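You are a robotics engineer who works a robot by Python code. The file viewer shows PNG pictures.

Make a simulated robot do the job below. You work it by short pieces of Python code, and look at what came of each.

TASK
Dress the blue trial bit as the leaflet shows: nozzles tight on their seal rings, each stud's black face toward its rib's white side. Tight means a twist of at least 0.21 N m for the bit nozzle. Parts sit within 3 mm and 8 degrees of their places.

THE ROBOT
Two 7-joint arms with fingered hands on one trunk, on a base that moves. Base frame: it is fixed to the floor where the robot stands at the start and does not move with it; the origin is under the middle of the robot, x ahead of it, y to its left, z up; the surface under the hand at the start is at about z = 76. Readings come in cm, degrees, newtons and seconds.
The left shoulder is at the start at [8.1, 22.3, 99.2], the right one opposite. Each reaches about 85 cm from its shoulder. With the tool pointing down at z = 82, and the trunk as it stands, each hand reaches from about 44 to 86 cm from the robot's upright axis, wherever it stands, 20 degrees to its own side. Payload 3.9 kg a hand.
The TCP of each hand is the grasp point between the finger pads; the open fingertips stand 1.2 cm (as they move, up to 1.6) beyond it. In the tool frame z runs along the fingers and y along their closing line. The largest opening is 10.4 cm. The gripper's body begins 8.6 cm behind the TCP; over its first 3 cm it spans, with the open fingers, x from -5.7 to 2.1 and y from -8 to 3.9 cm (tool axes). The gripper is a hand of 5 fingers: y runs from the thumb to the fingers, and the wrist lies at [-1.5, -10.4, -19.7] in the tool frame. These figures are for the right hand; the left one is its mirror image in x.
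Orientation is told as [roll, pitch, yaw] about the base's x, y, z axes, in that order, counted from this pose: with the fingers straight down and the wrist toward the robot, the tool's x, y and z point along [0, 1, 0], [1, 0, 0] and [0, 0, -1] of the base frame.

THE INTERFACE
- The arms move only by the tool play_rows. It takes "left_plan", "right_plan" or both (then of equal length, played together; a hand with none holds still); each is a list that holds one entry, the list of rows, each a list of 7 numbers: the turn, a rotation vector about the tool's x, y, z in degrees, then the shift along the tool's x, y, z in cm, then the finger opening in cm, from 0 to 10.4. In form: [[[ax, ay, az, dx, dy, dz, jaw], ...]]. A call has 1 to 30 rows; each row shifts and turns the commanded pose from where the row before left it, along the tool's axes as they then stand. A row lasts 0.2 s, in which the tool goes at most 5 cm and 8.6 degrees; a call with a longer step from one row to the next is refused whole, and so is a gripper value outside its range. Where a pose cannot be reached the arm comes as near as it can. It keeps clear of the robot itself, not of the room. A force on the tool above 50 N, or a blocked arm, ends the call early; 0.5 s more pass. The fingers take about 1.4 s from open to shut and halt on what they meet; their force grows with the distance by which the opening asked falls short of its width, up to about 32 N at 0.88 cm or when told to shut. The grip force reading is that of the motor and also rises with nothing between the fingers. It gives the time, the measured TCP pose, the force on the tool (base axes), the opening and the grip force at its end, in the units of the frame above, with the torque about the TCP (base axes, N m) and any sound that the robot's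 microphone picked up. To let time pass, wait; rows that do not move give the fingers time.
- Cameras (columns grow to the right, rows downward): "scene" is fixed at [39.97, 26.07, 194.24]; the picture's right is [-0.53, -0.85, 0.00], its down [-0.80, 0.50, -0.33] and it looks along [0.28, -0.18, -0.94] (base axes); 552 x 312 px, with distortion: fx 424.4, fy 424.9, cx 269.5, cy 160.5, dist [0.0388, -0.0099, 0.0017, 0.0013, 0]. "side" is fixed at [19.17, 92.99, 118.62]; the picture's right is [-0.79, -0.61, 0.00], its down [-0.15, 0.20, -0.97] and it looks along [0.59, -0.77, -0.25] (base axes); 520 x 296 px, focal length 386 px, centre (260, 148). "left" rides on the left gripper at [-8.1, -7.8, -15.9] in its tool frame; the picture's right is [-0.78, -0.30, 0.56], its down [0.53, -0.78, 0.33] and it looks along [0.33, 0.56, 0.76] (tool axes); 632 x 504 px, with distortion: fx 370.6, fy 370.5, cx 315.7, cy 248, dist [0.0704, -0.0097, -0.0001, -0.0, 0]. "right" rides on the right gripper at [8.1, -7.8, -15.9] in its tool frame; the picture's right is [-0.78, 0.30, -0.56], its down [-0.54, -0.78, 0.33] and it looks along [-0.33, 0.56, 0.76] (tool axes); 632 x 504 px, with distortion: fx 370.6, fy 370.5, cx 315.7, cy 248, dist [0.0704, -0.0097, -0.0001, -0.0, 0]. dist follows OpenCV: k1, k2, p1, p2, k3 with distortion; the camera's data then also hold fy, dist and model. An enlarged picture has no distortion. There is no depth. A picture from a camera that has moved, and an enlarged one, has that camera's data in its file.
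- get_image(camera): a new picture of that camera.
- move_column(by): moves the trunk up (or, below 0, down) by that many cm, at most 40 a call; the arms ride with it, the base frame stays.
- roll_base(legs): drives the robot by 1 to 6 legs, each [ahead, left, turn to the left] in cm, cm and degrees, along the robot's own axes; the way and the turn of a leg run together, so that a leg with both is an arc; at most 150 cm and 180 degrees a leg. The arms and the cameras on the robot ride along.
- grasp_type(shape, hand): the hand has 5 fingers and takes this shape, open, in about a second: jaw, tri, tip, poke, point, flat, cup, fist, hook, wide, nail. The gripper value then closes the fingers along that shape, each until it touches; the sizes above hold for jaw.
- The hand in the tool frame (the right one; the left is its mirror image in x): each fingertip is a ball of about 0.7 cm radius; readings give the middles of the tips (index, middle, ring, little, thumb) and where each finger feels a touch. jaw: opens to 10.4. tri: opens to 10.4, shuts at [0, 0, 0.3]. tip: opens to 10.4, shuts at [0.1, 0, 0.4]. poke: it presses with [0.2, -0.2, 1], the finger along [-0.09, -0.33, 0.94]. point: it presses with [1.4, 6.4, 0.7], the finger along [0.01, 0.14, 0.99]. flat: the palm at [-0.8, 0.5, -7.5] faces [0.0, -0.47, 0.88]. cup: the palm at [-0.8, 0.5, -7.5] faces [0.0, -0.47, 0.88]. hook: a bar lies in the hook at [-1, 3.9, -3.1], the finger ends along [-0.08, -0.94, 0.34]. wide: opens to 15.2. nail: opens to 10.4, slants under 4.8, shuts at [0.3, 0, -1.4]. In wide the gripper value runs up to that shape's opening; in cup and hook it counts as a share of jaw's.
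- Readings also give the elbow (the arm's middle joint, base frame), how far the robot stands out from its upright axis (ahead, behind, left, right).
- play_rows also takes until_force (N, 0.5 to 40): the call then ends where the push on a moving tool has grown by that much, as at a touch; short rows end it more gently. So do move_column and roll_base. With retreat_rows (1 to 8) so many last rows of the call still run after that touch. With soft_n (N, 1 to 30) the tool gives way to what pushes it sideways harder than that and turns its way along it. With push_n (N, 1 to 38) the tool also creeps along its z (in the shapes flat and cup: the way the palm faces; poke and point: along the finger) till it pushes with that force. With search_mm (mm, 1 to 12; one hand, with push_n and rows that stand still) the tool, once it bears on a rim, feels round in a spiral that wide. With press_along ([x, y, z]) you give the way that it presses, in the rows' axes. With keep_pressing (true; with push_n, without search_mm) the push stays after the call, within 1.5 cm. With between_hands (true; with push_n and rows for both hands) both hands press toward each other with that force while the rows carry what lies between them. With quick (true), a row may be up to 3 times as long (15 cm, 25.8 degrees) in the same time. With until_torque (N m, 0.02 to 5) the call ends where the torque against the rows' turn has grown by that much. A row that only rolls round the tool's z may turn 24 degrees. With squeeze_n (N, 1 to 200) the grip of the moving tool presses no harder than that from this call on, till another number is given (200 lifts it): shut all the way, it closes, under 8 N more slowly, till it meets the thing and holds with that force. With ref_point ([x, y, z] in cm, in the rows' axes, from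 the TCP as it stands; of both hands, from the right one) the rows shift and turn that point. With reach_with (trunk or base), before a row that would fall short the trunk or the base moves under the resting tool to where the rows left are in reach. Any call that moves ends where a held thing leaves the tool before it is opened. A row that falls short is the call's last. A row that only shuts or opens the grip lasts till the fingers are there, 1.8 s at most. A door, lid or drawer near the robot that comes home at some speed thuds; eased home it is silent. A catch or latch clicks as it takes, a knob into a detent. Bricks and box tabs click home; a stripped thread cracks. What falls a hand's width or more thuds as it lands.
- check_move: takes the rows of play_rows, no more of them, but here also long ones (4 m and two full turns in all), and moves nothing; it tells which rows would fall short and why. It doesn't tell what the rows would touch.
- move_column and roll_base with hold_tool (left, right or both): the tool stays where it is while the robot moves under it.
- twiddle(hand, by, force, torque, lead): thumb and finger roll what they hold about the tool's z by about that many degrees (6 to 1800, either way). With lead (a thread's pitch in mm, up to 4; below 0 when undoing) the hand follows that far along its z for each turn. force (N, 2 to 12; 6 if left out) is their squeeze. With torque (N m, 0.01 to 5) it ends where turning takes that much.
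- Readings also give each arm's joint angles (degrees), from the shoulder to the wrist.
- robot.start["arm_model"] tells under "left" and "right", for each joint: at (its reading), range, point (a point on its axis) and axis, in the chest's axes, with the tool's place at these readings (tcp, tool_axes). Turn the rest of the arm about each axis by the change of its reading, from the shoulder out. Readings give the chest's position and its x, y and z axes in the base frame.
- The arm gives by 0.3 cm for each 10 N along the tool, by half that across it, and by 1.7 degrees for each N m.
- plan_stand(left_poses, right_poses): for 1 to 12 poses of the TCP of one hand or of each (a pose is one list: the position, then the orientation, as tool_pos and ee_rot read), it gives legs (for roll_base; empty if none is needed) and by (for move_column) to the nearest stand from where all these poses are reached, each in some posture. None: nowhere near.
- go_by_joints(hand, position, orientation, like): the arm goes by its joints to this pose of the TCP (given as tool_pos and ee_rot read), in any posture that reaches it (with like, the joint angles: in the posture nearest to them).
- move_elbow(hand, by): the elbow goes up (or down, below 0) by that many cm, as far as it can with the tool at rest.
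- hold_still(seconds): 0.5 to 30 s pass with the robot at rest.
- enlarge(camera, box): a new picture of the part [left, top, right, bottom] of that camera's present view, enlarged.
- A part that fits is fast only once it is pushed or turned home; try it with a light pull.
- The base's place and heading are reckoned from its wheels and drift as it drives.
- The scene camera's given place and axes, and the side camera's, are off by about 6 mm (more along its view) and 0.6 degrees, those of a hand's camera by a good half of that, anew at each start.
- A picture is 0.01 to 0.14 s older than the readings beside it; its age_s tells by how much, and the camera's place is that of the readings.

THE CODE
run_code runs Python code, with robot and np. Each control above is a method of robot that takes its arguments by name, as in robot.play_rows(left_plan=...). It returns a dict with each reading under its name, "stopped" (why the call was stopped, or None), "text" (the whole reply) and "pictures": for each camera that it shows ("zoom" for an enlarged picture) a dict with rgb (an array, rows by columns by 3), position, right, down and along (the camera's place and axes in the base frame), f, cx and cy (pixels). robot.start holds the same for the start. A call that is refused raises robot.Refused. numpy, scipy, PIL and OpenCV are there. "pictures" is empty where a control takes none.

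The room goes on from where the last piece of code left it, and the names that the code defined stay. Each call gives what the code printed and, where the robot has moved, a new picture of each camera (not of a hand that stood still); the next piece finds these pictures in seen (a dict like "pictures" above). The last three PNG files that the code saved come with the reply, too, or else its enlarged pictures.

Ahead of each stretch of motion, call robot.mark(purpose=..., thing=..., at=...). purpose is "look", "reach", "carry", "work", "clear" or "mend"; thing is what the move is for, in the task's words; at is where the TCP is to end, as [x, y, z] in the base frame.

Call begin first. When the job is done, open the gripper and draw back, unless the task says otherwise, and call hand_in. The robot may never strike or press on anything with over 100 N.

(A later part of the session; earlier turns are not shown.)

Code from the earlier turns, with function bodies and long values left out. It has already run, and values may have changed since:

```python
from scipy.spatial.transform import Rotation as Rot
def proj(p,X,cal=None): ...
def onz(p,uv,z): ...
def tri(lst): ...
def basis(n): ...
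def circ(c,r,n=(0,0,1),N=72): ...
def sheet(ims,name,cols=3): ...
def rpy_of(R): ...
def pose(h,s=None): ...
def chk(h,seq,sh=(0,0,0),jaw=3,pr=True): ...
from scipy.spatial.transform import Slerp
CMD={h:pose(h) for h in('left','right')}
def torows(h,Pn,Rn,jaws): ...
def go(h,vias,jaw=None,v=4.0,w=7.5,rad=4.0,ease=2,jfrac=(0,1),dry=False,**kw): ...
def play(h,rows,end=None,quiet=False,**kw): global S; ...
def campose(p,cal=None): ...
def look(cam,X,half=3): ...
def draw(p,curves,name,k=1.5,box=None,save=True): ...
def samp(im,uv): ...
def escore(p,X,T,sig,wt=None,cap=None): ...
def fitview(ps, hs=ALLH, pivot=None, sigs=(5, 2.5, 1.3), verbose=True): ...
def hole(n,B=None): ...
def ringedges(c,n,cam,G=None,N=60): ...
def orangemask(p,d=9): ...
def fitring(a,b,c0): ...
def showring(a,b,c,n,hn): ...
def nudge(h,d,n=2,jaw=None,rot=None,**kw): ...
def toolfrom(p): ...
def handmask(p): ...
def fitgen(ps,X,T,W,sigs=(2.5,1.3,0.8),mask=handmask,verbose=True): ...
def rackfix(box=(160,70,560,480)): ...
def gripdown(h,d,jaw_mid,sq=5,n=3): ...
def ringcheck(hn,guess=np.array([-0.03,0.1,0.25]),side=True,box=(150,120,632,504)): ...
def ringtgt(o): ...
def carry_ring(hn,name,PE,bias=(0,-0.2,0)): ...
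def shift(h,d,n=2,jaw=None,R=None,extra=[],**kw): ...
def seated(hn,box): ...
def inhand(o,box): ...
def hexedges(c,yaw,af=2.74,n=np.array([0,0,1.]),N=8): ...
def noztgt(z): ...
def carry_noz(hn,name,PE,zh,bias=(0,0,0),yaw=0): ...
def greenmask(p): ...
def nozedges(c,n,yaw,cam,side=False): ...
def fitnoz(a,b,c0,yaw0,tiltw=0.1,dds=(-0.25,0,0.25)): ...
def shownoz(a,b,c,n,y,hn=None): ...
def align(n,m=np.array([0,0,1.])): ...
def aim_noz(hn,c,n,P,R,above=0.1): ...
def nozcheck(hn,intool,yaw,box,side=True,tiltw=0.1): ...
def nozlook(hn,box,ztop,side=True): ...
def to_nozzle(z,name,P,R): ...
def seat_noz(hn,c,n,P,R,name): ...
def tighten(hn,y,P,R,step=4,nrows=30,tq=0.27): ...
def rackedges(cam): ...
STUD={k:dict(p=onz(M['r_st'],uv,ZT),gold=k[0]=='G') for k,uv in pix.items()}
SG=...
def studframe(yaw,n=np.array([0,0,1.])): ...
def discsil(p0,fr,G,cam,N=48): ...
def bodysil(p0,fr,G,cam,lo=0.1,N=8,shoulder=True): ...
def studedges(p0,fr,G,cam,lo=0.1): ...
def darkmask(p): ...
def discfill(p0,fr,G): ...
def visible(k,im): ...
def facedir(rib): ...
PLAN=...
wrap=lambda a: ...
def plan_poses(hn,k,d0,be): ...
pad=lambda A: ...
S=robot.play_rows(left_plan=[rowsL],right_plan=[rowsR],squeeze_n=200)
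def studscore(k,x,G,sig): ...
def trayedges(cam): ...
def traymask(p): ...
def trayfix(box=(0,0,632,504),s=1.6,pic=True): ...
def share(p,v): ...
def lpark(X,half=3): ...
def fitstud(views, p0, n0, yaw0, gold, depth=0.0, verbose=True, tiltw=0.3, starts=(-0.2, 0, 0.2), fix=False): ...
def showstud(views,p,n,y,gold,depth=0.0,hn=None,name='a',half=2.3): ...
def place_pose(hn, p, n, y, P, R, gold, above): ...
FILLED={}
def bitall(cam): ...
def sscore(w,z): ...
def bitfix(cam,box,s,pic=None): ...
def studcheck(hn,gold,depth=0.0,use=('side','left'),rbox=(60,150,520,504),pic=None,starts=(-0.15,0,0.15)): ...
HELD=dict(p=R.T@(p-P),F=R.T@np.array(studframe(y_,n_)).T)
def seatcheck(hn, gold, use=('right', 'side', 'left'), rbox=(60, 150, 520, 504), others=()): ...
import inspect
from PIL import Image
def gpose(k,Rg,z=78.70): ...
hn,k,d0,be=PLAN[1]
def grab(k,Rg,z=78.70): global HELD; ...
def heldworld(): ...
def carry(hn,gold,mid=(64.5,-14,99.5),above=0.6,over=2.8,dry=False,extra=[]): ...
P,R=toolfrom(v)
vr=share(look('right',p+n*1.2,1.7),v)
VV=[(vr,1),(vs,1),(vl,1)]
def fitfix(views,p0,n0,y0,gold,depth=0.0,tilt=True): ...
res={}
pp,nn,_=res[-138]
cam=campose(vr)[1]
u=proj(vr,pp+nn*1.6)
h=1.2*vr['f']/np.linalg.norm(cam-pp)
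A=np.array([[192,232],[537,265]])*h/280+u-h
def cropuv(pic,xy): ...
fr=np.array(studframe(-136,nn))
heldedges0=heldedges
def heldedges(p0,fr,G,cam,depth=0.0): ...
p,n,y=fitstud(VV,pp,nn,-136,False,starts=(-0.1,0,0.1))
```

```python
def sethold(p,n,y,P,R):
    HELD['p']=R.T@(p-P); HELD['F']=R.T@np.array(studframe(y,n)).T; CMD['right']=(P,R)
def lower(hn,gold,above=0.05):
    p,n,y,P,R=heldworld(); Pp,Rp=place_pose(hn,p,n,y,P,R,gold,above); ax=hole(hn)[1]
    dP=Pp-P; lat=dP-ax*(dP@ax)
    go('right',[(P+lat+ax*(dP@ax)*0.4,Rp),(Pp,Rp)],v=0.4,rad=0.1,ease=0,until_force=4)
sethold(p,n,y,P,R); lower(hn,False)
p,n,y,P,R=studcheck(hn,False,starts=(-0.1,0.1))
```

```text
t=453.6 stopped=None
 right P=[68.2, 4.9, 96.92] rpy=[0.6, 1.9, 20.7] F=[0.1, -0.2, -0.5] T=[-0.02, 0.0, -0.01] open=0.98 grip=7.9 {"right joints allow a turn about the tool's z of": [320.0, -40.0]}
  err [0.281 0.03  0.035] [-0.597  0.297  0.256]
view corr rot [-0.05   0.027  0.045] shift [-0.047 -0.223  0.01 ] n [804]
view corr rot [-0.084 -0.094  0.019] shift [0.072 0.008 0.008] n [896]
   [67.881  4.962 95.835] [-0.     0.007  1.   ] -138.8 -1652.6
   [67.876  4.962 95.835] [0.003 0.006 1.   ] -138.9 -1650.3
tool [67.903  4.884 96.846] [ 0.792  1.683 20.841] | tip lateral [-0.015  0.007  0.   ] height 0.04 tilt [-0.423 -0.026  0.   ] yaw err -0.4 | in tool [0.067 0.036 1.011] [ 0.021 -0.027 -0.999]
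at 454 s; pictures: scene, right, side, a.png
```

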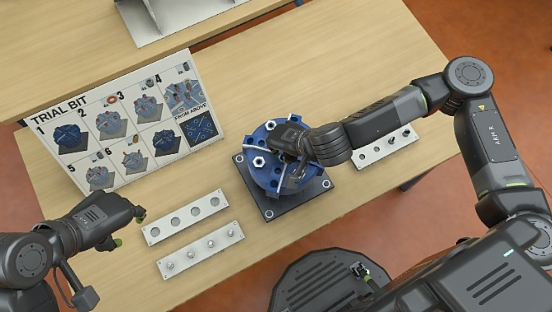

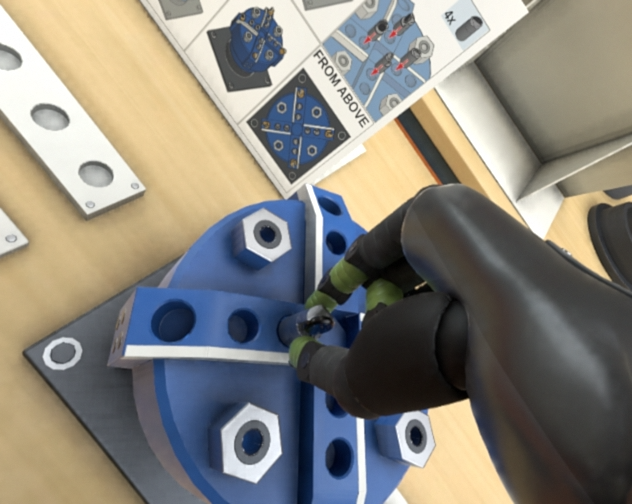

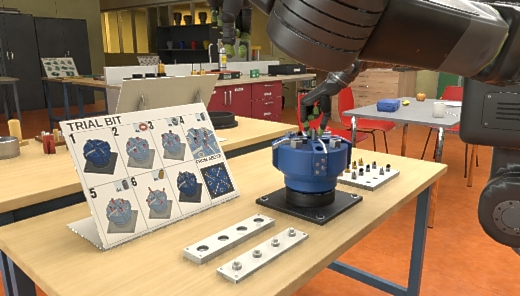

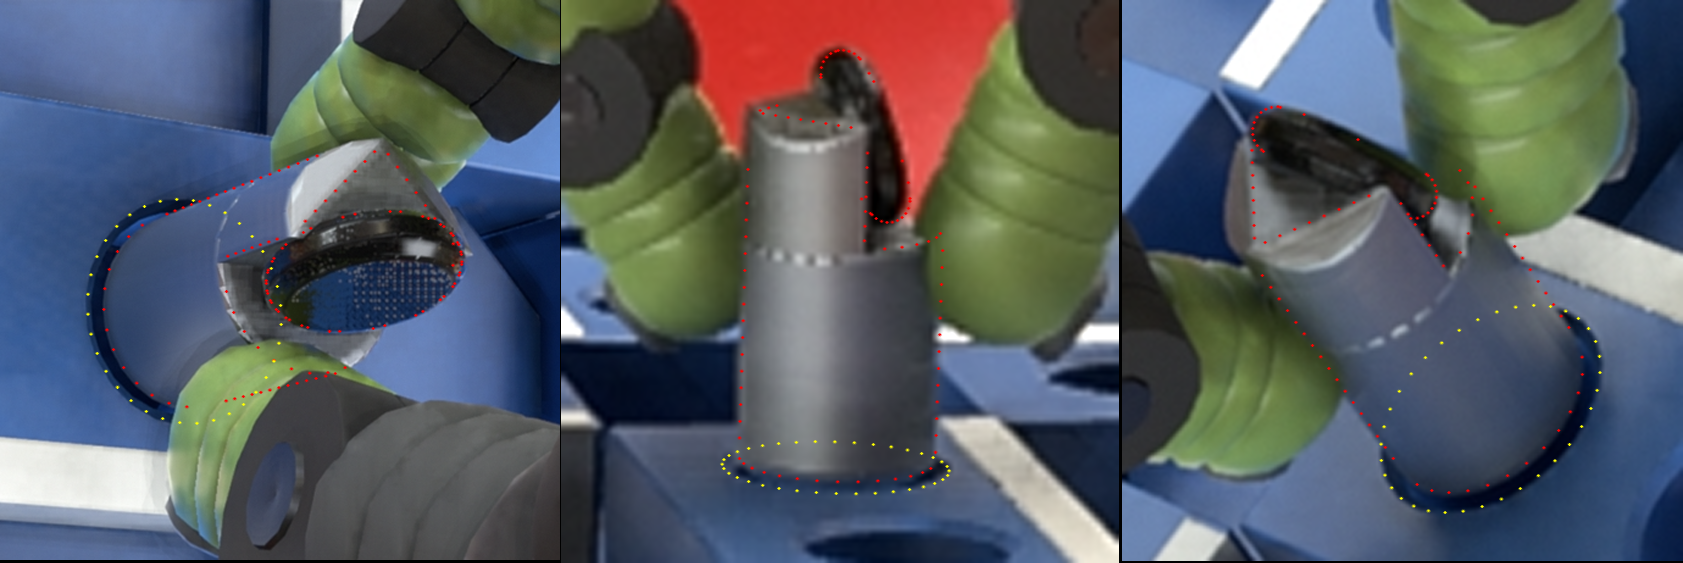

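```python
def insert(hn,gold,depth=0.72,jaw=2.4):
    p,n,y,P,R=heldworld(); Pp,Rp=place_pose(hn,p,n,y,P,R,gold,-depth); c_,ax,*_=hole(hn)
    tip=p+n*SG[gold]['lo']-c_; lat=tip-ax*(tip@ax); dz=tip@ax+depth
    robot.mark(purpose='carry',thing=('gold' if gold else 'grey')+' stud',at=[float(x) for x in P-lat-ax*dz])
    rows=[[0,0,0,*map(float,R.T@(-lat-ax*dz*0.1)),0]]+[[0,0,0,*map(float,R.T@(-ax*dz*0.3)),0]]*3
    play('right',rows,until_force=4); CMD['right']=(P-lat-ax*dz,R)
    if S['stopped'] or abs(np.array(S['right_force'])@ax)>2.5: print('check!'); return False
    robot.mark(purpose='clear',thing=('gold' if gold else 'grey')+' stud',at=[float(x) for x in CMD['right'][0]+ax*4.5])
    play('right',[[0,0,0,0,0,0,jaw]]); return True
sethold(p,n,y,P,R)
if insert(hn,False): seatcheck(hn,False)
```

```text
t=454.8 stopped=None
 right P=[67.97, 4.72, 96.41] rpy=[0.8, 1.6, 20.8] F=[2.7, 1.2, -0.2] T=[-0.06, -0.04, -0.02] open=0.98 grip=7.8 {"right joints allow a turn about the tool's z of": [320.0, -40.0]}
t=456.3 stopped=None
 right P=[67.91, 4.88, 96.31] rpy=[0.8, 1.7, 20.8] F=[0.0, 0.0, 0.3] T=[0.01, 0.0, -0.01] open=2.27 grip=0.1 {"right joints allow a turn about the tool's z of": [320.0, -40.0]}
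view corr rot [-0.061  0.006  0.054] shift [-0.003 -0.234  0.055] n [708]
view corr rot [-0.137 -0.085 -0.026] shift [0.083 0.062 0.008] n [827]
   [67.895  4.946 94.28 ] [-0.007 -0.     1.   ] -140.4 -1376.9
NL1 depth 1.52 (on axis 1.55) lateral [ 0.004 -0.003  0.   ] tilt [ 0.024 -0.386  0.   ] yaw err -2.0
at 456 s; pictures: scene, right, side, a.png
```

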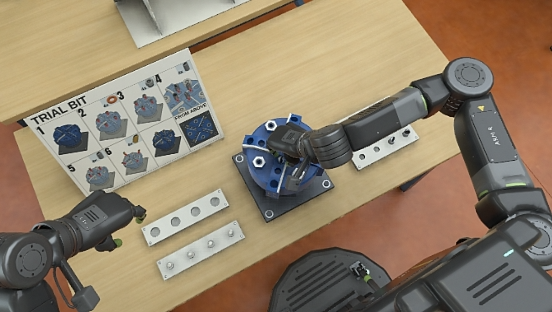

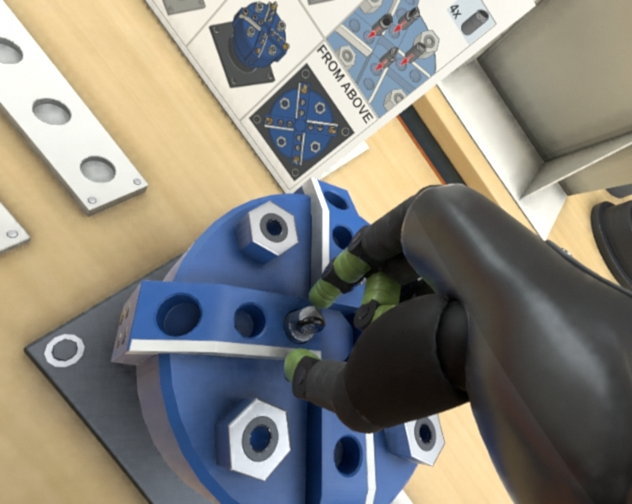

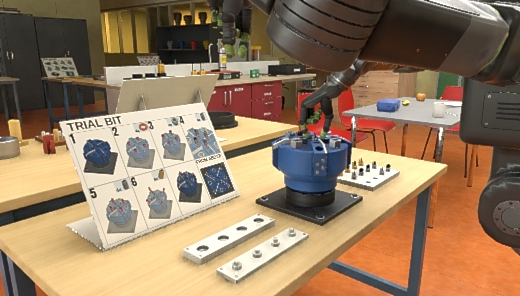

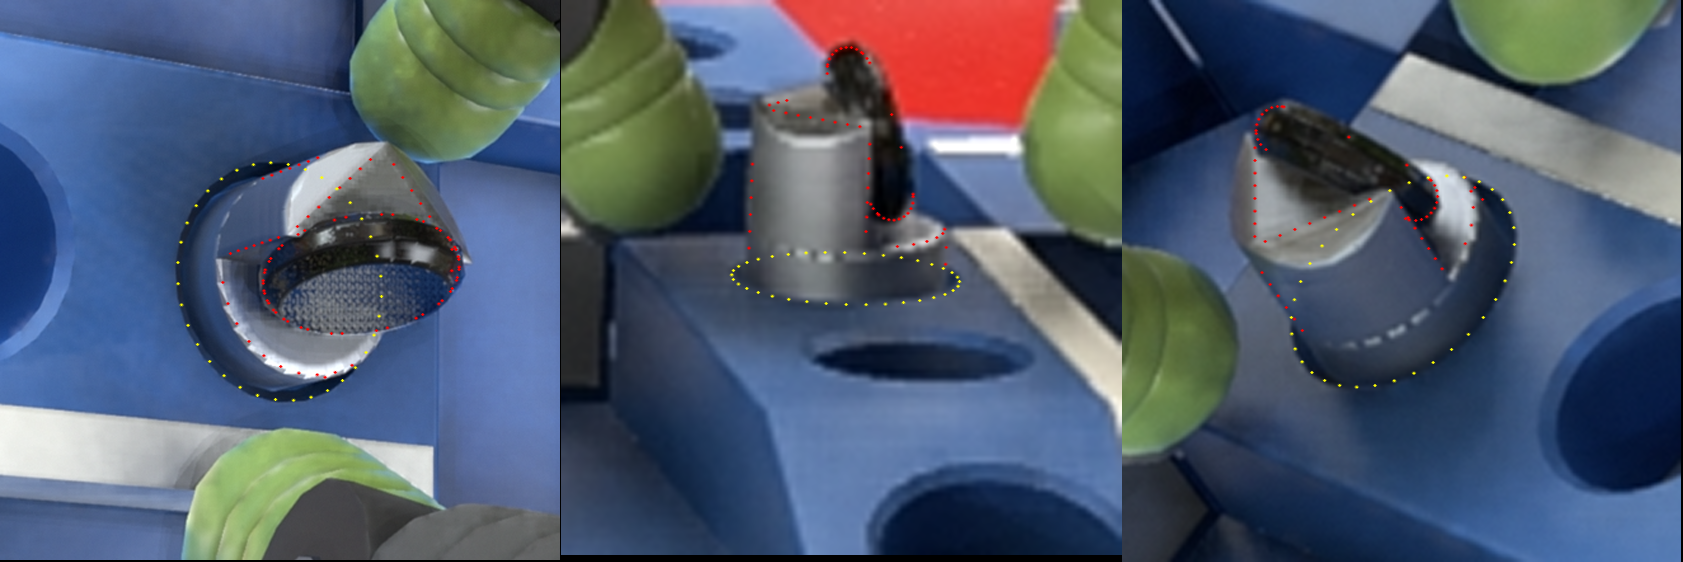

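```python
def reach(k,Rg,jaw=2.8,mid=(65.5,-13,100.0),up=4.6,dry=False,axis=np.array([0,0,1.])):
    Pg=gpose(k,Rg); P,R=CMD['right']; Rm=Slerp([0,1],Rot.from_matrix([R,Rg]))(0.5).as_matrix()
    vias=[(P+axis*up,R),(mid,Rm),(Pg+[0,0,9],Rg),(Pg+[0,0,3.2],Rg)]
    if dry: return go('right',vias,jaw=jaw,rad=2.0,ease=3,jfrac=(0.3,0.7),dry=True)
    robot.mark(purpose='reach',thing=('gold' if STUD[k]['gold'] else 'grey')+' stud',at=[float(x) for x in Pg])
    go('right',vias,jaw=jaw,rad=2.0,ease=3,jfrac=(0.3,0.7),squeeze_n=200)
    P,R,v=trayfix(); d=Pg+[0,0,3.2]-P; print('to correct',d); return np.linalg.norm(d)<0.6 and not S['stopped']
hn,k,d0,be=PLAN[2]; yg,yp,Rg,Rp=plan_poses(hn,k,d0,be); print(hn,k,yg,yp)
reach(k,Rg,dry=True)
if reach(k,Rg): grab(k,Rg)
```

```text
FR1 M1 -7.842047976064549 -108.35899639373905
15 rows; every row is in reach
t=460.3 stopped=None
 right P=[66.43, -24.51, 82.02] rpy=[0.0, 0.1, -7.9] F=[-0.1, -0.9, 0.5] T=[-0.02, 0.0, -0.01] open=2.6 grip=0.0 {"right joints allow a turn about the tool's z of": [310.0, -40.0]}
  err [0.07  0.146 0.12 ] [ 0.014  0.099 -0.058]
view corr rot [-0.014  0.044  0.022] shift [ 0.047 -0.069 -0.104] n [495]
tool [ 66.491 -24.585  81.746] [ 0.112  0.05  -7.884]
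to correct [-0.131 -0.071  0.154]
t=462.5 stopped=None
 right P=[66.36, -24.63, 78.78] rpy=[0.0, 0.1, -7.9] F=[0.2, 0.2, 0.7] T=[0.04, 0.04, 0.01] open=2.87 grip=0.1 {"right joints allow a turn about the tool's z of": [310.0, -40.0]}
  err [-0.     0.026  0.08 ] [ 0.014  0.099 -0.058]
t=464.4 stopped=None
 right P=[66.48, -24.83, 78.88] rpy=[-0.1, -0.1, -8.0] F=[0.1, -1.5, 2.8] T=[0.01, -0.05, -0.01] open=1.08 grip=7.6 {"right joints allow a turn about the tool's z of": [310.0, -40.0]}
held [-0.07  -0.06   1.067]
at 464 s; pictures: scene, right, side, c.png
```

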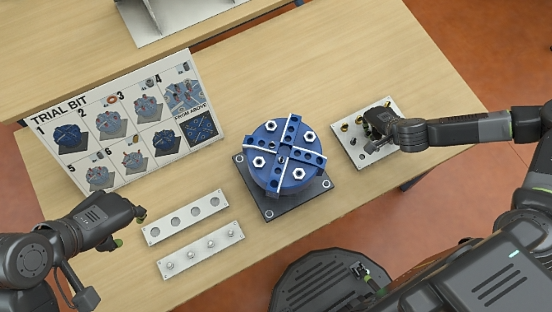

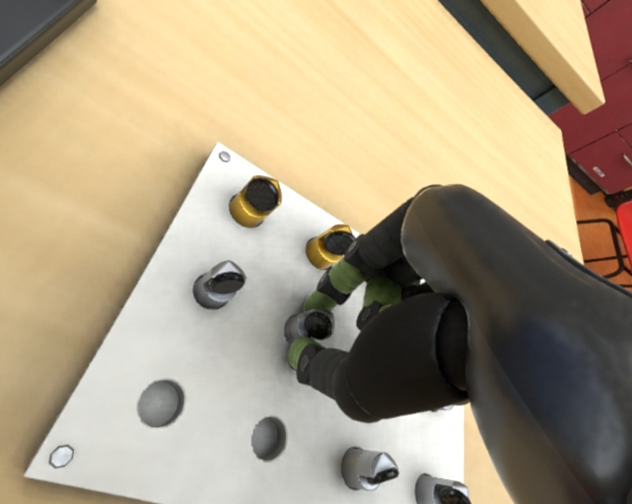

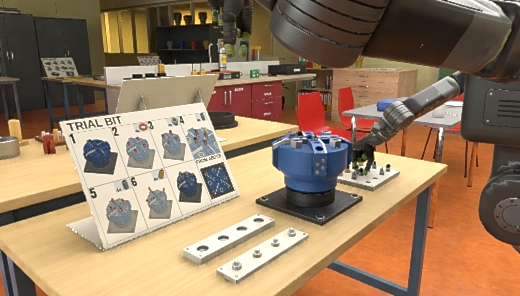

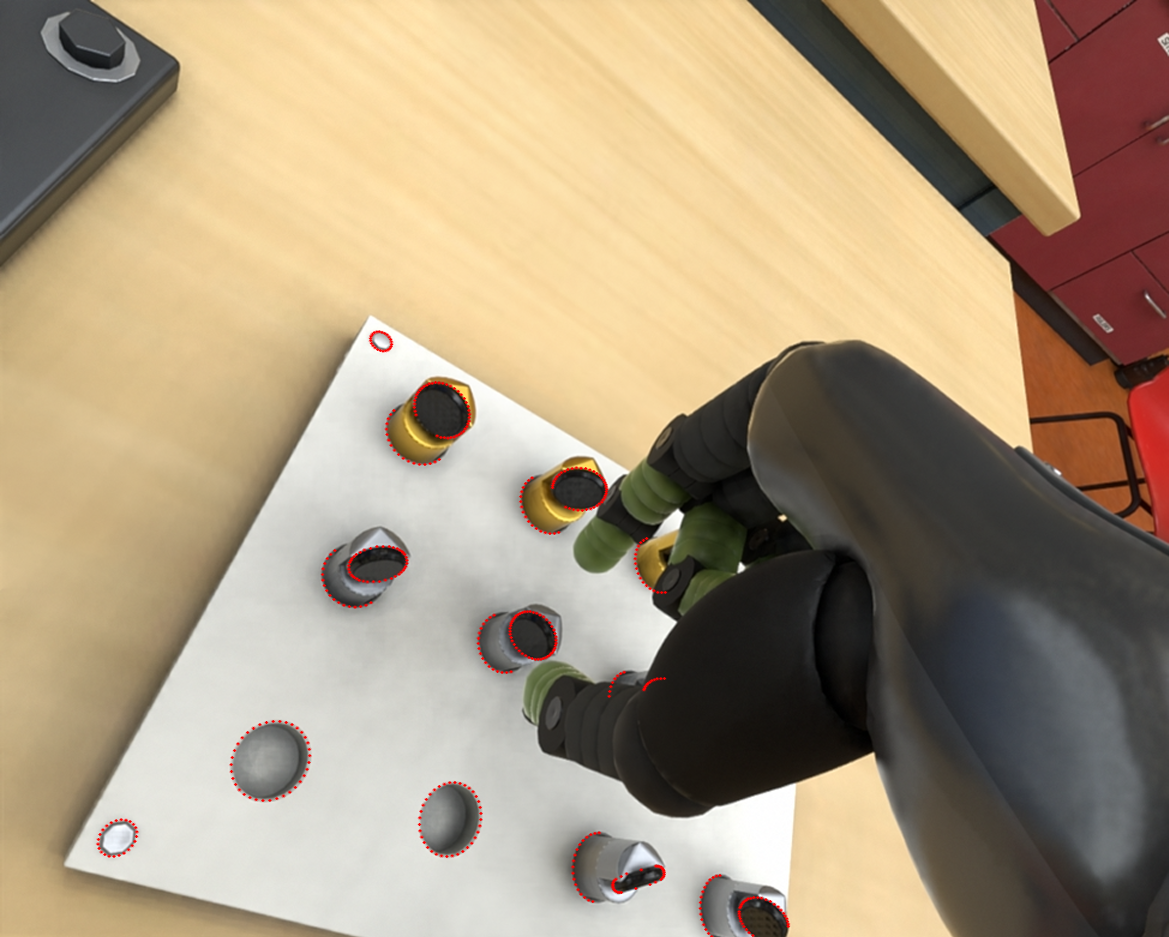

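```python
HELD['p'][:2]=[-0.02,-0.02]
carry(hn,False,mid=(68,-14,99.5),dry=True)
carry(hn,False,mid=(68,-14,99.5))
p,n,y,P,R=studcheck(hn,False,starts=(-0.1,0.1))
```

```text
20 rows; every row is in reach
t=468.9 stopped=None
 right P=[72.18, 0.46, 97.59] rpy=[0.4, 0.0, -108.6] F=[-0.3, 0.1, -0.7] T=[-0.04, 0.02, 0.02] open=1.12 grip=8.0 {"right joints allow a turn about the tool's z of": [190.0, -160.0]}
  err [0.146 0.176 0.125] [-0.127 -0.379 -0.241]
view corr rot [-0.034 -0.022  0.107] shift [ 0.242 -0.216 -0.089] n [641]
view corr rot [-0.091 -0.088  0.007] shift [ 0.064 -0.019  0.019] n [986]
   [72.491  0.169 96.385] [-0.021 -0.02   1.   ] 44.5 -1507.4
   [72.49   0.17  96.389] [-0.024 -0.02   1.   ] 44.4 -1509.1
tool [72.433  0.153 97.444] [   0.517   -0.038 -108.673] | tip lateral [ 0.488 -0.124  0.   ] height 0.59 tilt [ 1.12  -1.369  0.   ] yaw err 2.7 | in tool [ 0.039 -0.035  1.056] [-0.007  0.027 -1.   ]
at 469 s; pictures: scene, right, side, a.png
```

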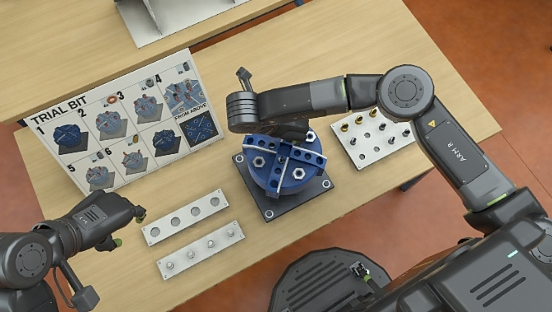

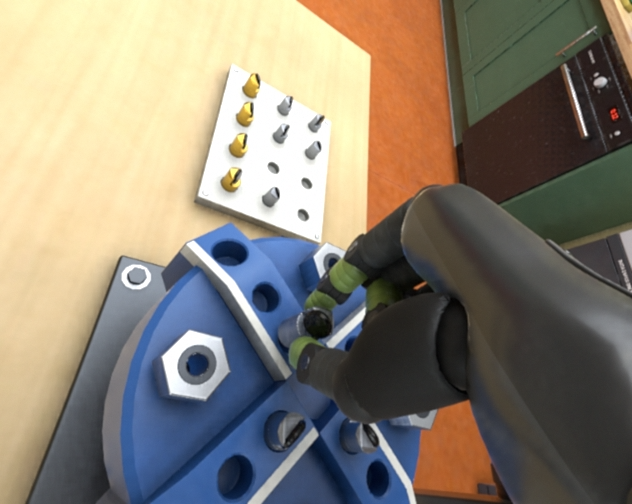

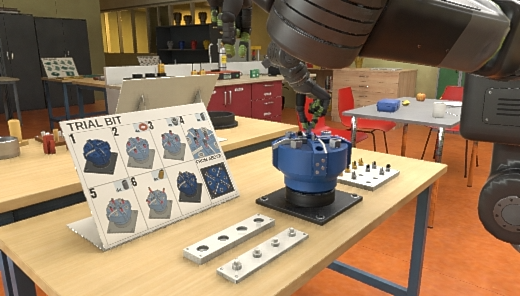

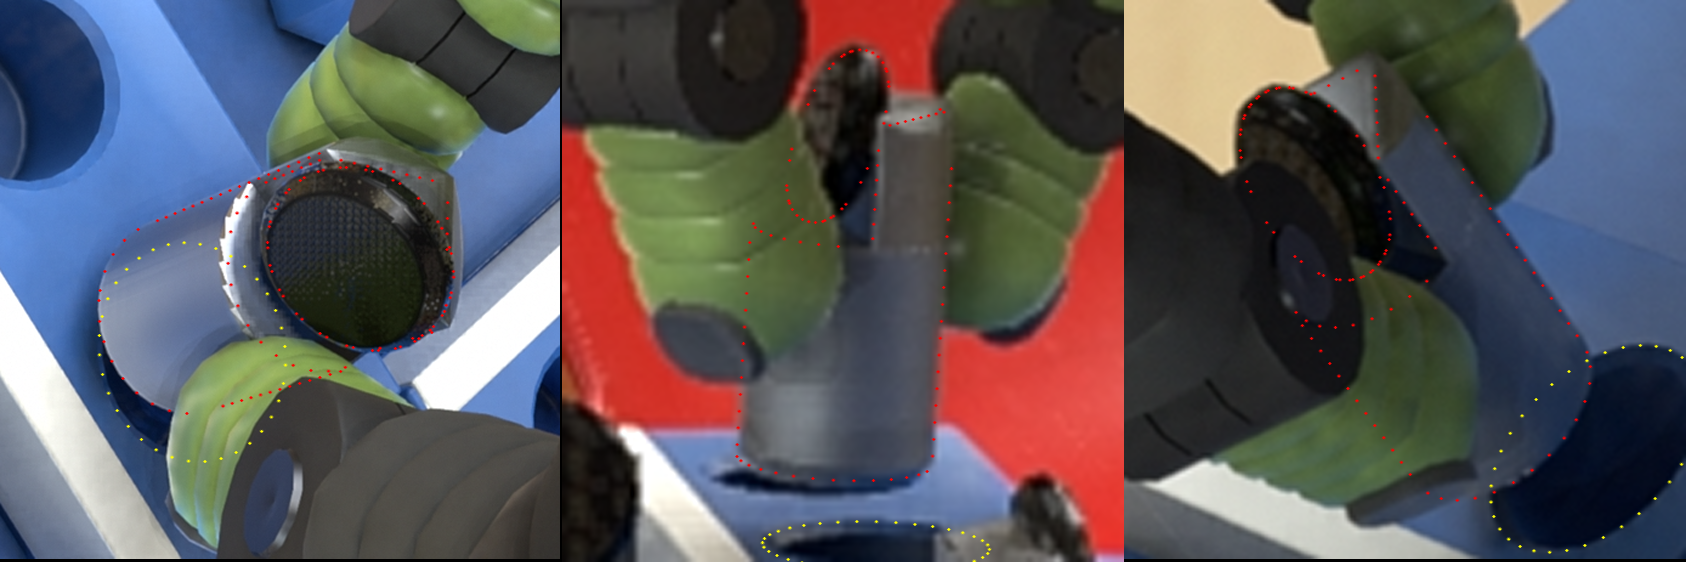

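```python
def finish(hn,gold,use=('side','left'),tol=0.12,jaw=2.4,depth=0.72,seat=('right','side','left')):
    lower(hn,gold)
    p,n,y,P,R=studcheck(hn,gold,starts=(-0.1,0.1),use=use); sethold(p,n,y,P,R)
    import shutil; shutil.copy('a.png','b.png'); Image.open('a.png').save('b.png')
    c_,ax,*_=hole(hn); tip=p+n*SG[gold]['lo']-c_; lat=np.linalg.norm(tip-ax*(tip@ax))
    f=studframe(y,n)[0]; fd=np.radians(facedir(hn[:2])); ft=np.array([np.cos(fd),np.sin(fd),0]); ye=np.degrees(np.arctan2(np.cross(ft,f)@ax,ft@f))
    if lat>tol or abs(ye)>3 or np.degrees(np.linalg.norm(np.cross(ax,n)))>3 or S['stopped']: print('not inserted'); return False
    if insert(hn,gold,depth,jaw): seatcheck(hn,gold,use=seat); return True
sethold(p,n,y,P,R); finish(hn,False)
```

```text
t=470.6 stopped=None
 right P=[71.65, 0.37, 96.95] rpy=[-0.7, -1.6, -111.1] F=[-0.6, 0.4, 0.2] T=[0.01, 0.02, -0.01] open=1.13 grip=8.3 {"right joints allow a turn about the tool's z of": [190.0, -170.0]}
  err [-0.34   0.056  0.045] [0.043 0.282 0.279]
view corr rot [-0.041 -0.026  0.046] shift [ 0.315 -0.228 -0.08 ] n [655]
view corr rot [-0.078 -0.059  0.024] shift [ 0.048 -0.029  0.033] n [964]
   [71.921  0.174 95.769] [ 0.014 -0.005  1.   ] 42.3 -1444.7
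   [71.938  0.191 95.829] [-0.01   0.013  1.   ] 42.1 -1460.6
tool [71.867  0.203 96.845] [  -0.632   -1.583 -111.158] | tip lateral [-0.075 -0.128  0.   ] height 0.03 tilt [-0.736 -0.566  0.   ] yaw err 0.5 | in tool [ 0.082 -0.043  1.014] [-0.025  0.019 -1.   ]
not inserted
at 471 s; pictures: scene, right, side, a.png, b.png
```

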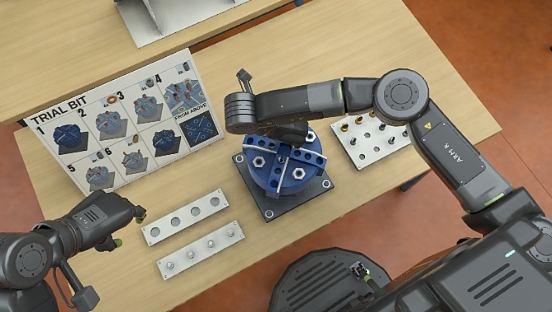

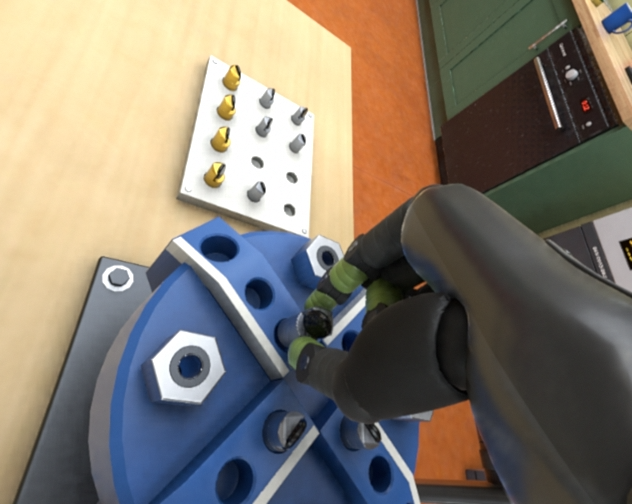

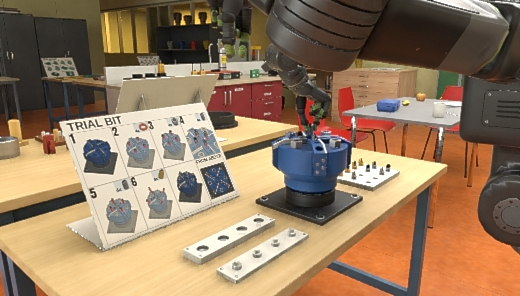

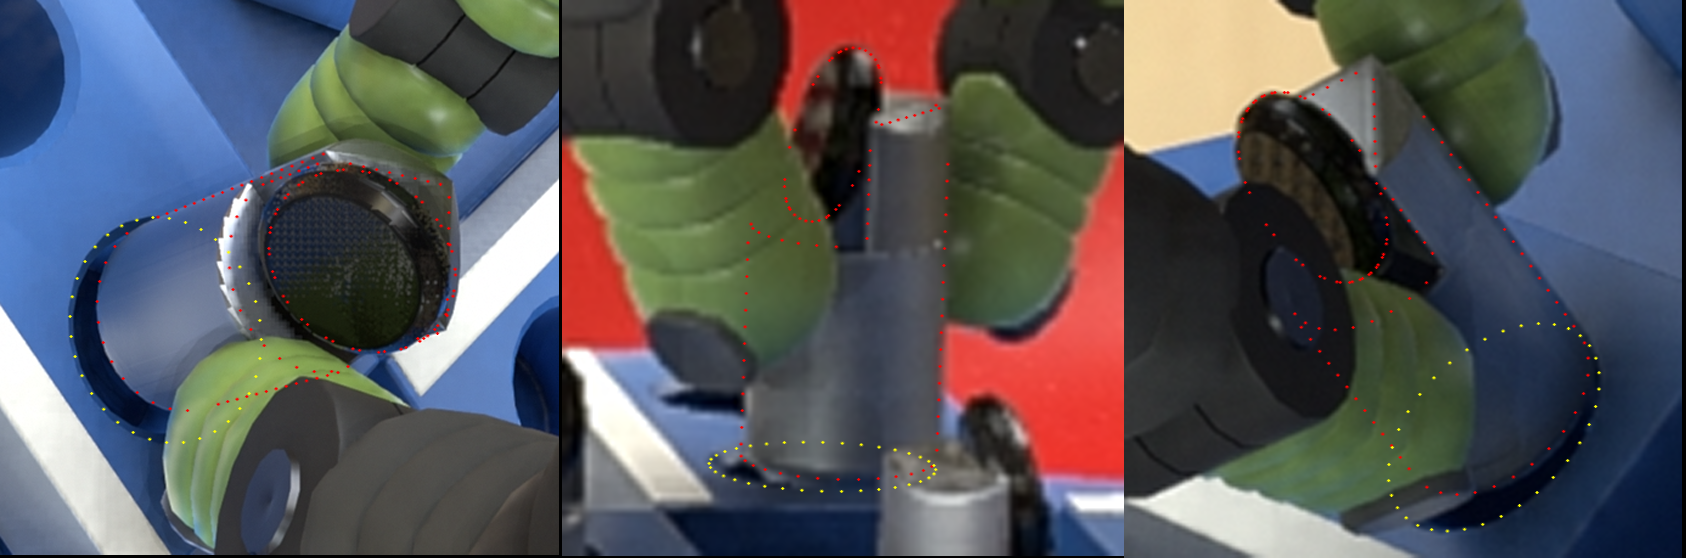

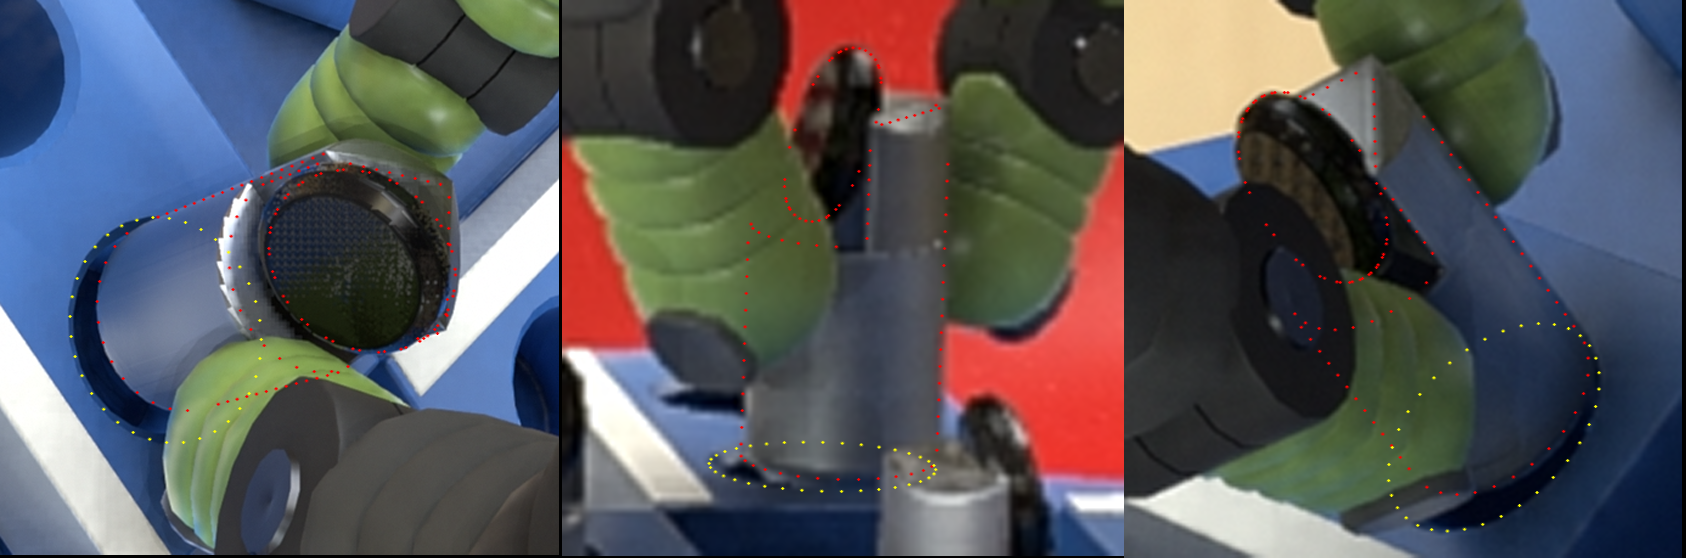

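```python
if insert(hn,False): seatcheck(hn,False)
```

```text
t=471.7 stopped=None
 right P=[71.74, 0.44, 96.36] rpy=[-0.7, -1.6, -111.1] F=[0.5, 1.9, -0.4] T=[-0.01, -0.04, -0.01] open=1.13 grip=7.3 {"right joints allow a turn about the tool's z of": [190.0, -170.0]}
t=473.2 stopped=None
 right P=[71.67, 0.36, 96.39] rpy=[-0.7, -1.6, -111.1] F=[-0.1, 0.5, 0.6] T=[0.01, 0.0, 0.04] open=2.35 grip=0.1 {"right joints allow a turn about the tool's z of": [190.0, -170.0]}
view corr rot [ 0.023 -0.081  0.121] shift [ 0.34  -0.234  0.079] n [557]
view corr rot [-0.077 -0.056  0.023] shift [ 0.039 -0.021  0.035] n [887]
   [72.05   0.304 94.24 ] [-0.018  0.005  1.   ] 52.0 -1272.3
FR1 depth 1.56 (on axis 1.55) lateral [ 0.043 -0.009  0.   ] tilt [-0.288 -1.028  0.   ] yaw err 10.3
at 473 s; pictures: scene, right, side, a.png
```

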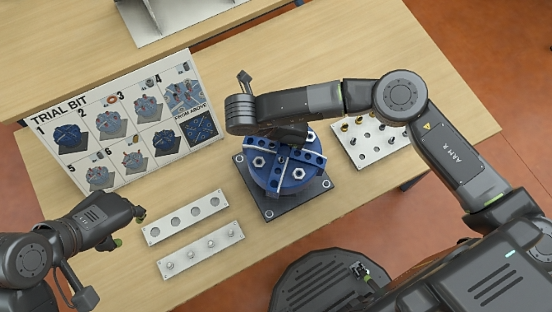

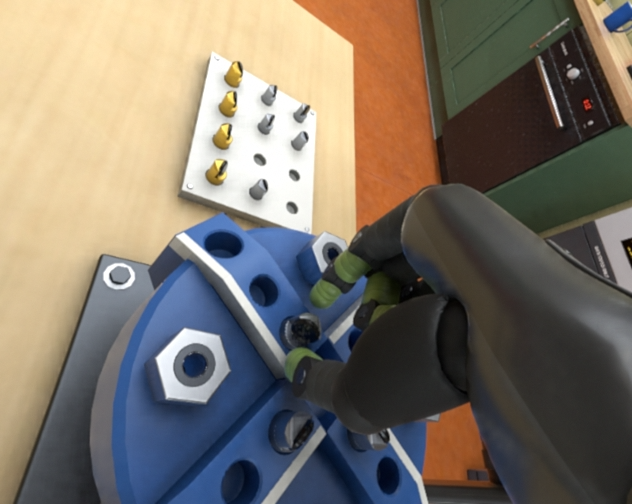

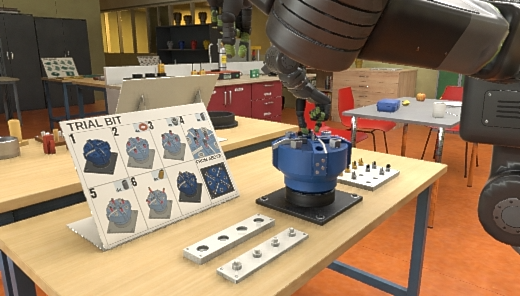

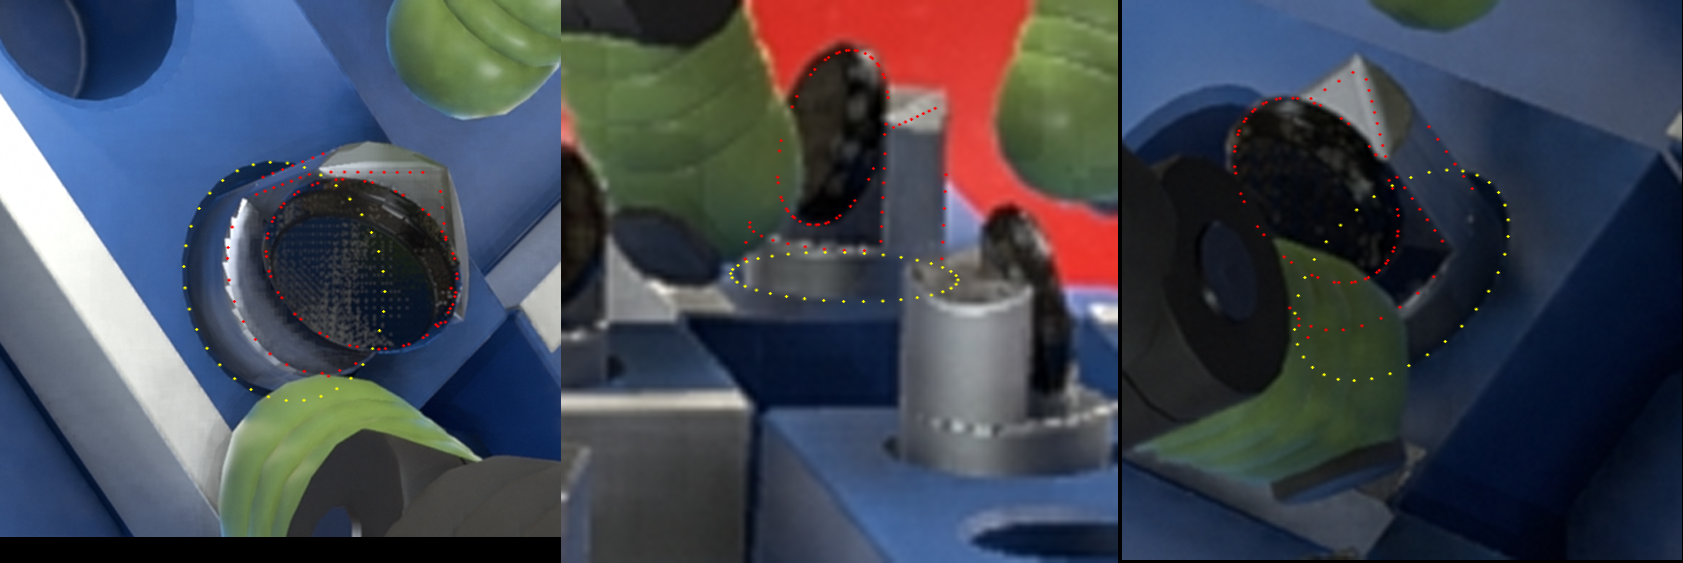

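```python
P,R=CMD['right']; c_,ax,*_=hole(hn); print(P,rpy_of(R),R.T@(c_-P))
Pt=c_+ax*1.15-R@np.array([0.06,-0.15,0]); print(Pt-P)
chk('right',[(pose('right')[0],-125)])
robot.mark(purpose='mend',thing='grey stud',at=[float(x) for x in Pt])
d=R.T@(Pt-P)
play('right',[[0,0,0,*map(float,d),2.4],[0,0,0,0,0,0,0],[0,0,0,0,0,0,0]],squeeze_n=3)
p,n,y=seatcheck(hn,False)
```

```text
[71.854  0.189 96.238] [  -0.536   -1.602 -111.16 ] [ 0.124 -0.206  1.233]
[ 0.057  0.001 -0.085]
   every row is in reach
t=474.9 stopped=None
 right P=[71.74, 0.45, 96.23] rpy=[-0.7, -1.6, -111.3] F=[-0.1, -1.7, 1.0] T=[0.0, 0.0, -0.02] open=0.75 grip=2.7 {"right joints allow a turn about the tool's z of": [190.0, -170.0]}
view corr rot [-0.084  0.032  0.118] shift [ 0.174 -0.118 -0.171] n [583]
view corr rot [-0.098 -0.049 -0.003] shift [ 0.051 -0.012  0.031] n [884]
   [71.979  0.228 94.311] [0.028 0.087 0.996] 54.3 -915.4
FR1 depth 1.48 (on axis 1.65) lateral [-0.065 -0.151  0.   ] tilt [-4.999  1.582  0.   ] yaw err 12.6
at 475 s; pictures: scene, right, side, a.png
```

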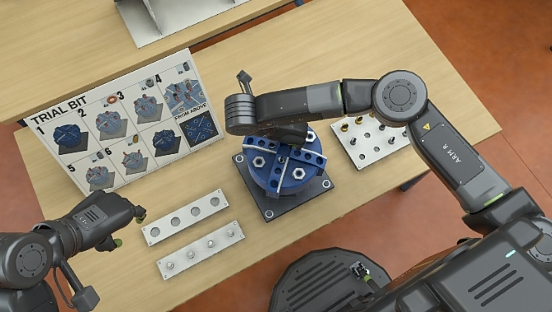

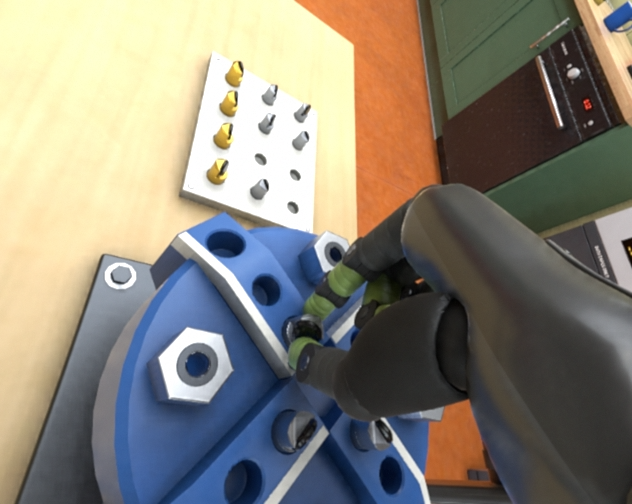

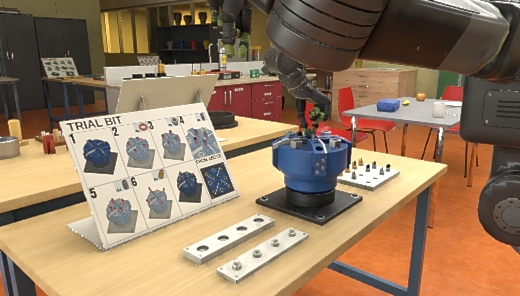

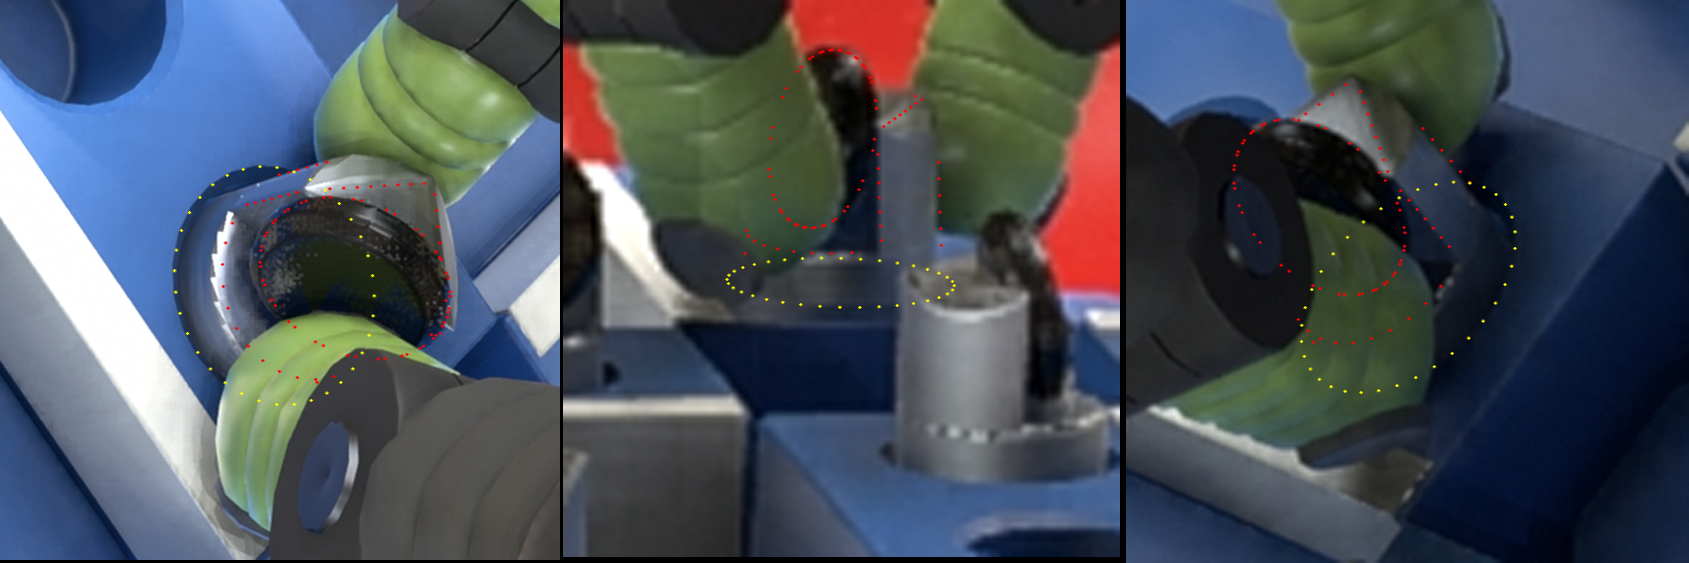

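```python
def seatfit(hn,gold,use=('right','side','left'),span=24,dep=1.55,name='a',rbox=(60,150,520,504),pr=True):
    c_,ax,*_=hole(hn); G=SG[gold]; views=[]; X0=c_+ax*1.0
    if 'right' in use:
        v=bitfix('right',rbox,2); CMD['right']=toolfrom(v); views.append((share(look('right',X0,2.2),v),2))
    if 'side' in use: views.append((look('side',X0),1))
    if 'left' in use:
        vl=bitfix('left',[305,45,445,175],4.5); views.append((share(look('left',X0),vl),1))
    if 'scene' in use: views.append((look('scene',X0),1))
    fd=np.radians(facedir(hn[:2])); f0=np.array([np.cos(fd),np.sin(fd),0]); y0=np.degrees(np.arctan2(*(align(ax)@f0)[1::-1]))
    p0=c_+ax*(-dep-G['lo']); es=np.arange(-span,span+1,1.); tab=np.zeros((len(views),len(es))); sh={}
    for i,(pic,w) in enumerate(views):
        cam=campose(pic)[1]; vv=cam-p0; D=np.linalg.norm(vv); e1,e2,_=basis(vv/D); sig=round(max(0.8,0.013*pic['f']/D),1); gm=greenmask(pic)
        g=np.arange(-0.08,0.081,0.02)
        for j,e in enumerate(es):
            X,T,W=heldedges(p0,studframe(y0+e,ax),G,cam,dep); W=W*samp(gm,proj(pic,X)); m=W>0.05; X,T,W=X[m],T[m],W[m]
            sc_=lambda a,b: escore(pic,X+a*e1+b*e2,T,sig,W)/W.sum()*150
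            s,a,b=max((sc_(a,b),a,b) for a in g for b in g); s,a,b=max((sc_(a+da,b+db),a+da,b+db) for da in(-.007,0,.007) for db in(-.007,0,.007))
            tab[i,j]=s; sh[i,j]=a*e1+b*e2
    tot=np.array([w for _,w in views])@tab; j=tot.argmax()
    print(hn,'yaw err',es[j],'per view',[(es[t.argmax()],int(t.max()),int(t.max()-np.median(t))) for t in tab],'shifts',[round(float(np.linalg.norm(sh[i,j])),2) for i in range(len(views))])
    ims=[]
    for i,(pic,w) in enumerate(views):
        cam=campose(pic)[1]; X,T,W=heldedges(p0+sh[i,j],studframe(y0+es[j],ax),G,cam,dep); u=proj(pic,p0+ax*1.6); h=1.5*pic['f']/np.linalg.norm(cam-p0)
        pic2=dict(pic); pic2['rgb']=(255*(pic['rgb']/255.)**0.7).astype(np.uint8)
        ims.append(draw(pic2,[(X[W>0],(255,0,0)),(circ(c_,hole(hn)[2],ax,36),(255,255,0))],'x',230/h,box=[u[0]-h,u[1]-h,u[0]+h,u[1]+h],save=False))
    if name: sheet(ims,name,len(ims))
    FILLED[hn]=(p0,ax,y0+es[j]); return es[j],ims
e,_=seatfit(hn,False)
```

```text
view corr rot [-0.062  0.013  0.083] shift [ 0.173 -0.118 -0.171] n [583]
view corr rot [-0.079 -0.058  0.011] shift [ 0.041 -0.031  0.034] n [888]
FR1 yaw err 15.0 per view [(np.float64(18.0), 405, 62), (np.float64(16.0), 545, 83), (np.float64(15.0), 399, 50)] shifts [0.09, 0.11, 0.07]
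at 475 s; pictures: a.png
```

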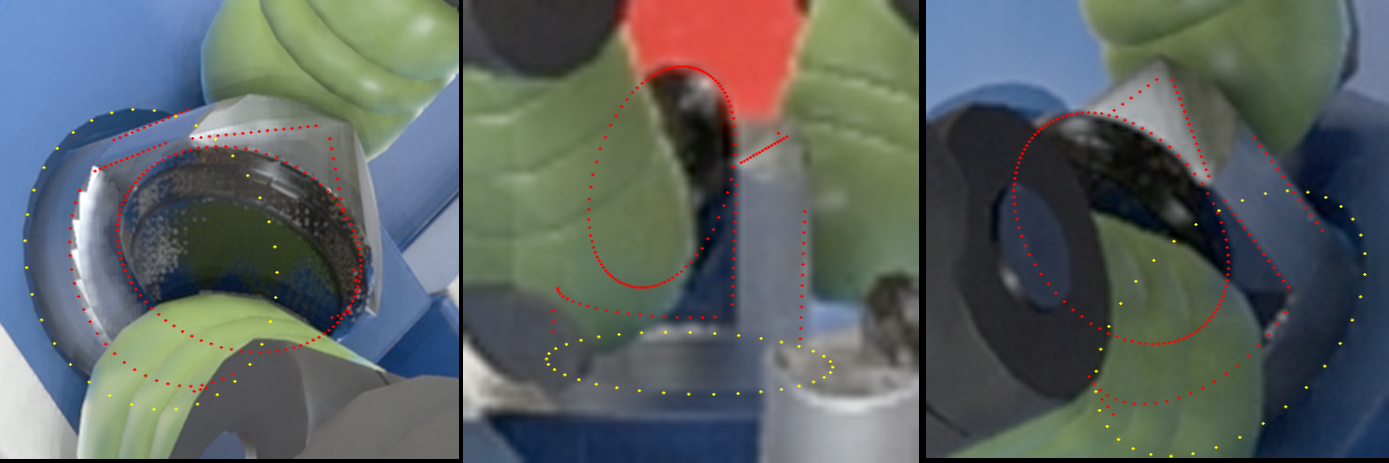

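```python
def turnstud(hn,ang,n=3,relieve=(0,0,0)):
    P,R=CMD['right']; c_,ax,*_=hole(hn); Pn=[];Rn=[]
    for t in np.arange(1,n+1)/n:
        D=Rot.from_rotvec(ax*np.radians(ang)*t).as_matrix(); Pn.append(c_+D@(P-c_)+np.array(relieve)*t); Rn.append(D@R)
    rows,end=torows('right',Pn,Rn,[0]*n); play('right',rows); CMD['right']=end
SG[False].update(zc=2.19,lc=0.77)
turnstud(hn,-15,relieve=(0,-0.03,0.03))
e,_=seatfit(hn,False)
```

```text
t=475.9 stopped=None
 right P=[71.75, 0.47, 96.27] rpy=[-0.7, -1.4, -126.2] F=[0.9, -1.7, 0.1] T=[0.02, -0.01, 0.01] open=0.73 grip=3.2 {"right joints allow a turn about the tool's z of": [170.0, -180.0]}
view corr rot [0.042 0.074 0.244] shift [ 0.159 -0.223 -0.064] n [639]
view corr rot [-0.267 -0.209  0.023] shift [ 0.016 -0.039 -0.138] n [893]
FR1 yaw err 12.0 per view [(np.float64(11.0), 379, 42), (np.float64(13.0), 573, 97), (np.float64(12.0), 500, 117)] shifts [0.08, 0.12, 0.08]
at 476 s; pictures: scene, right, side, a.png
```

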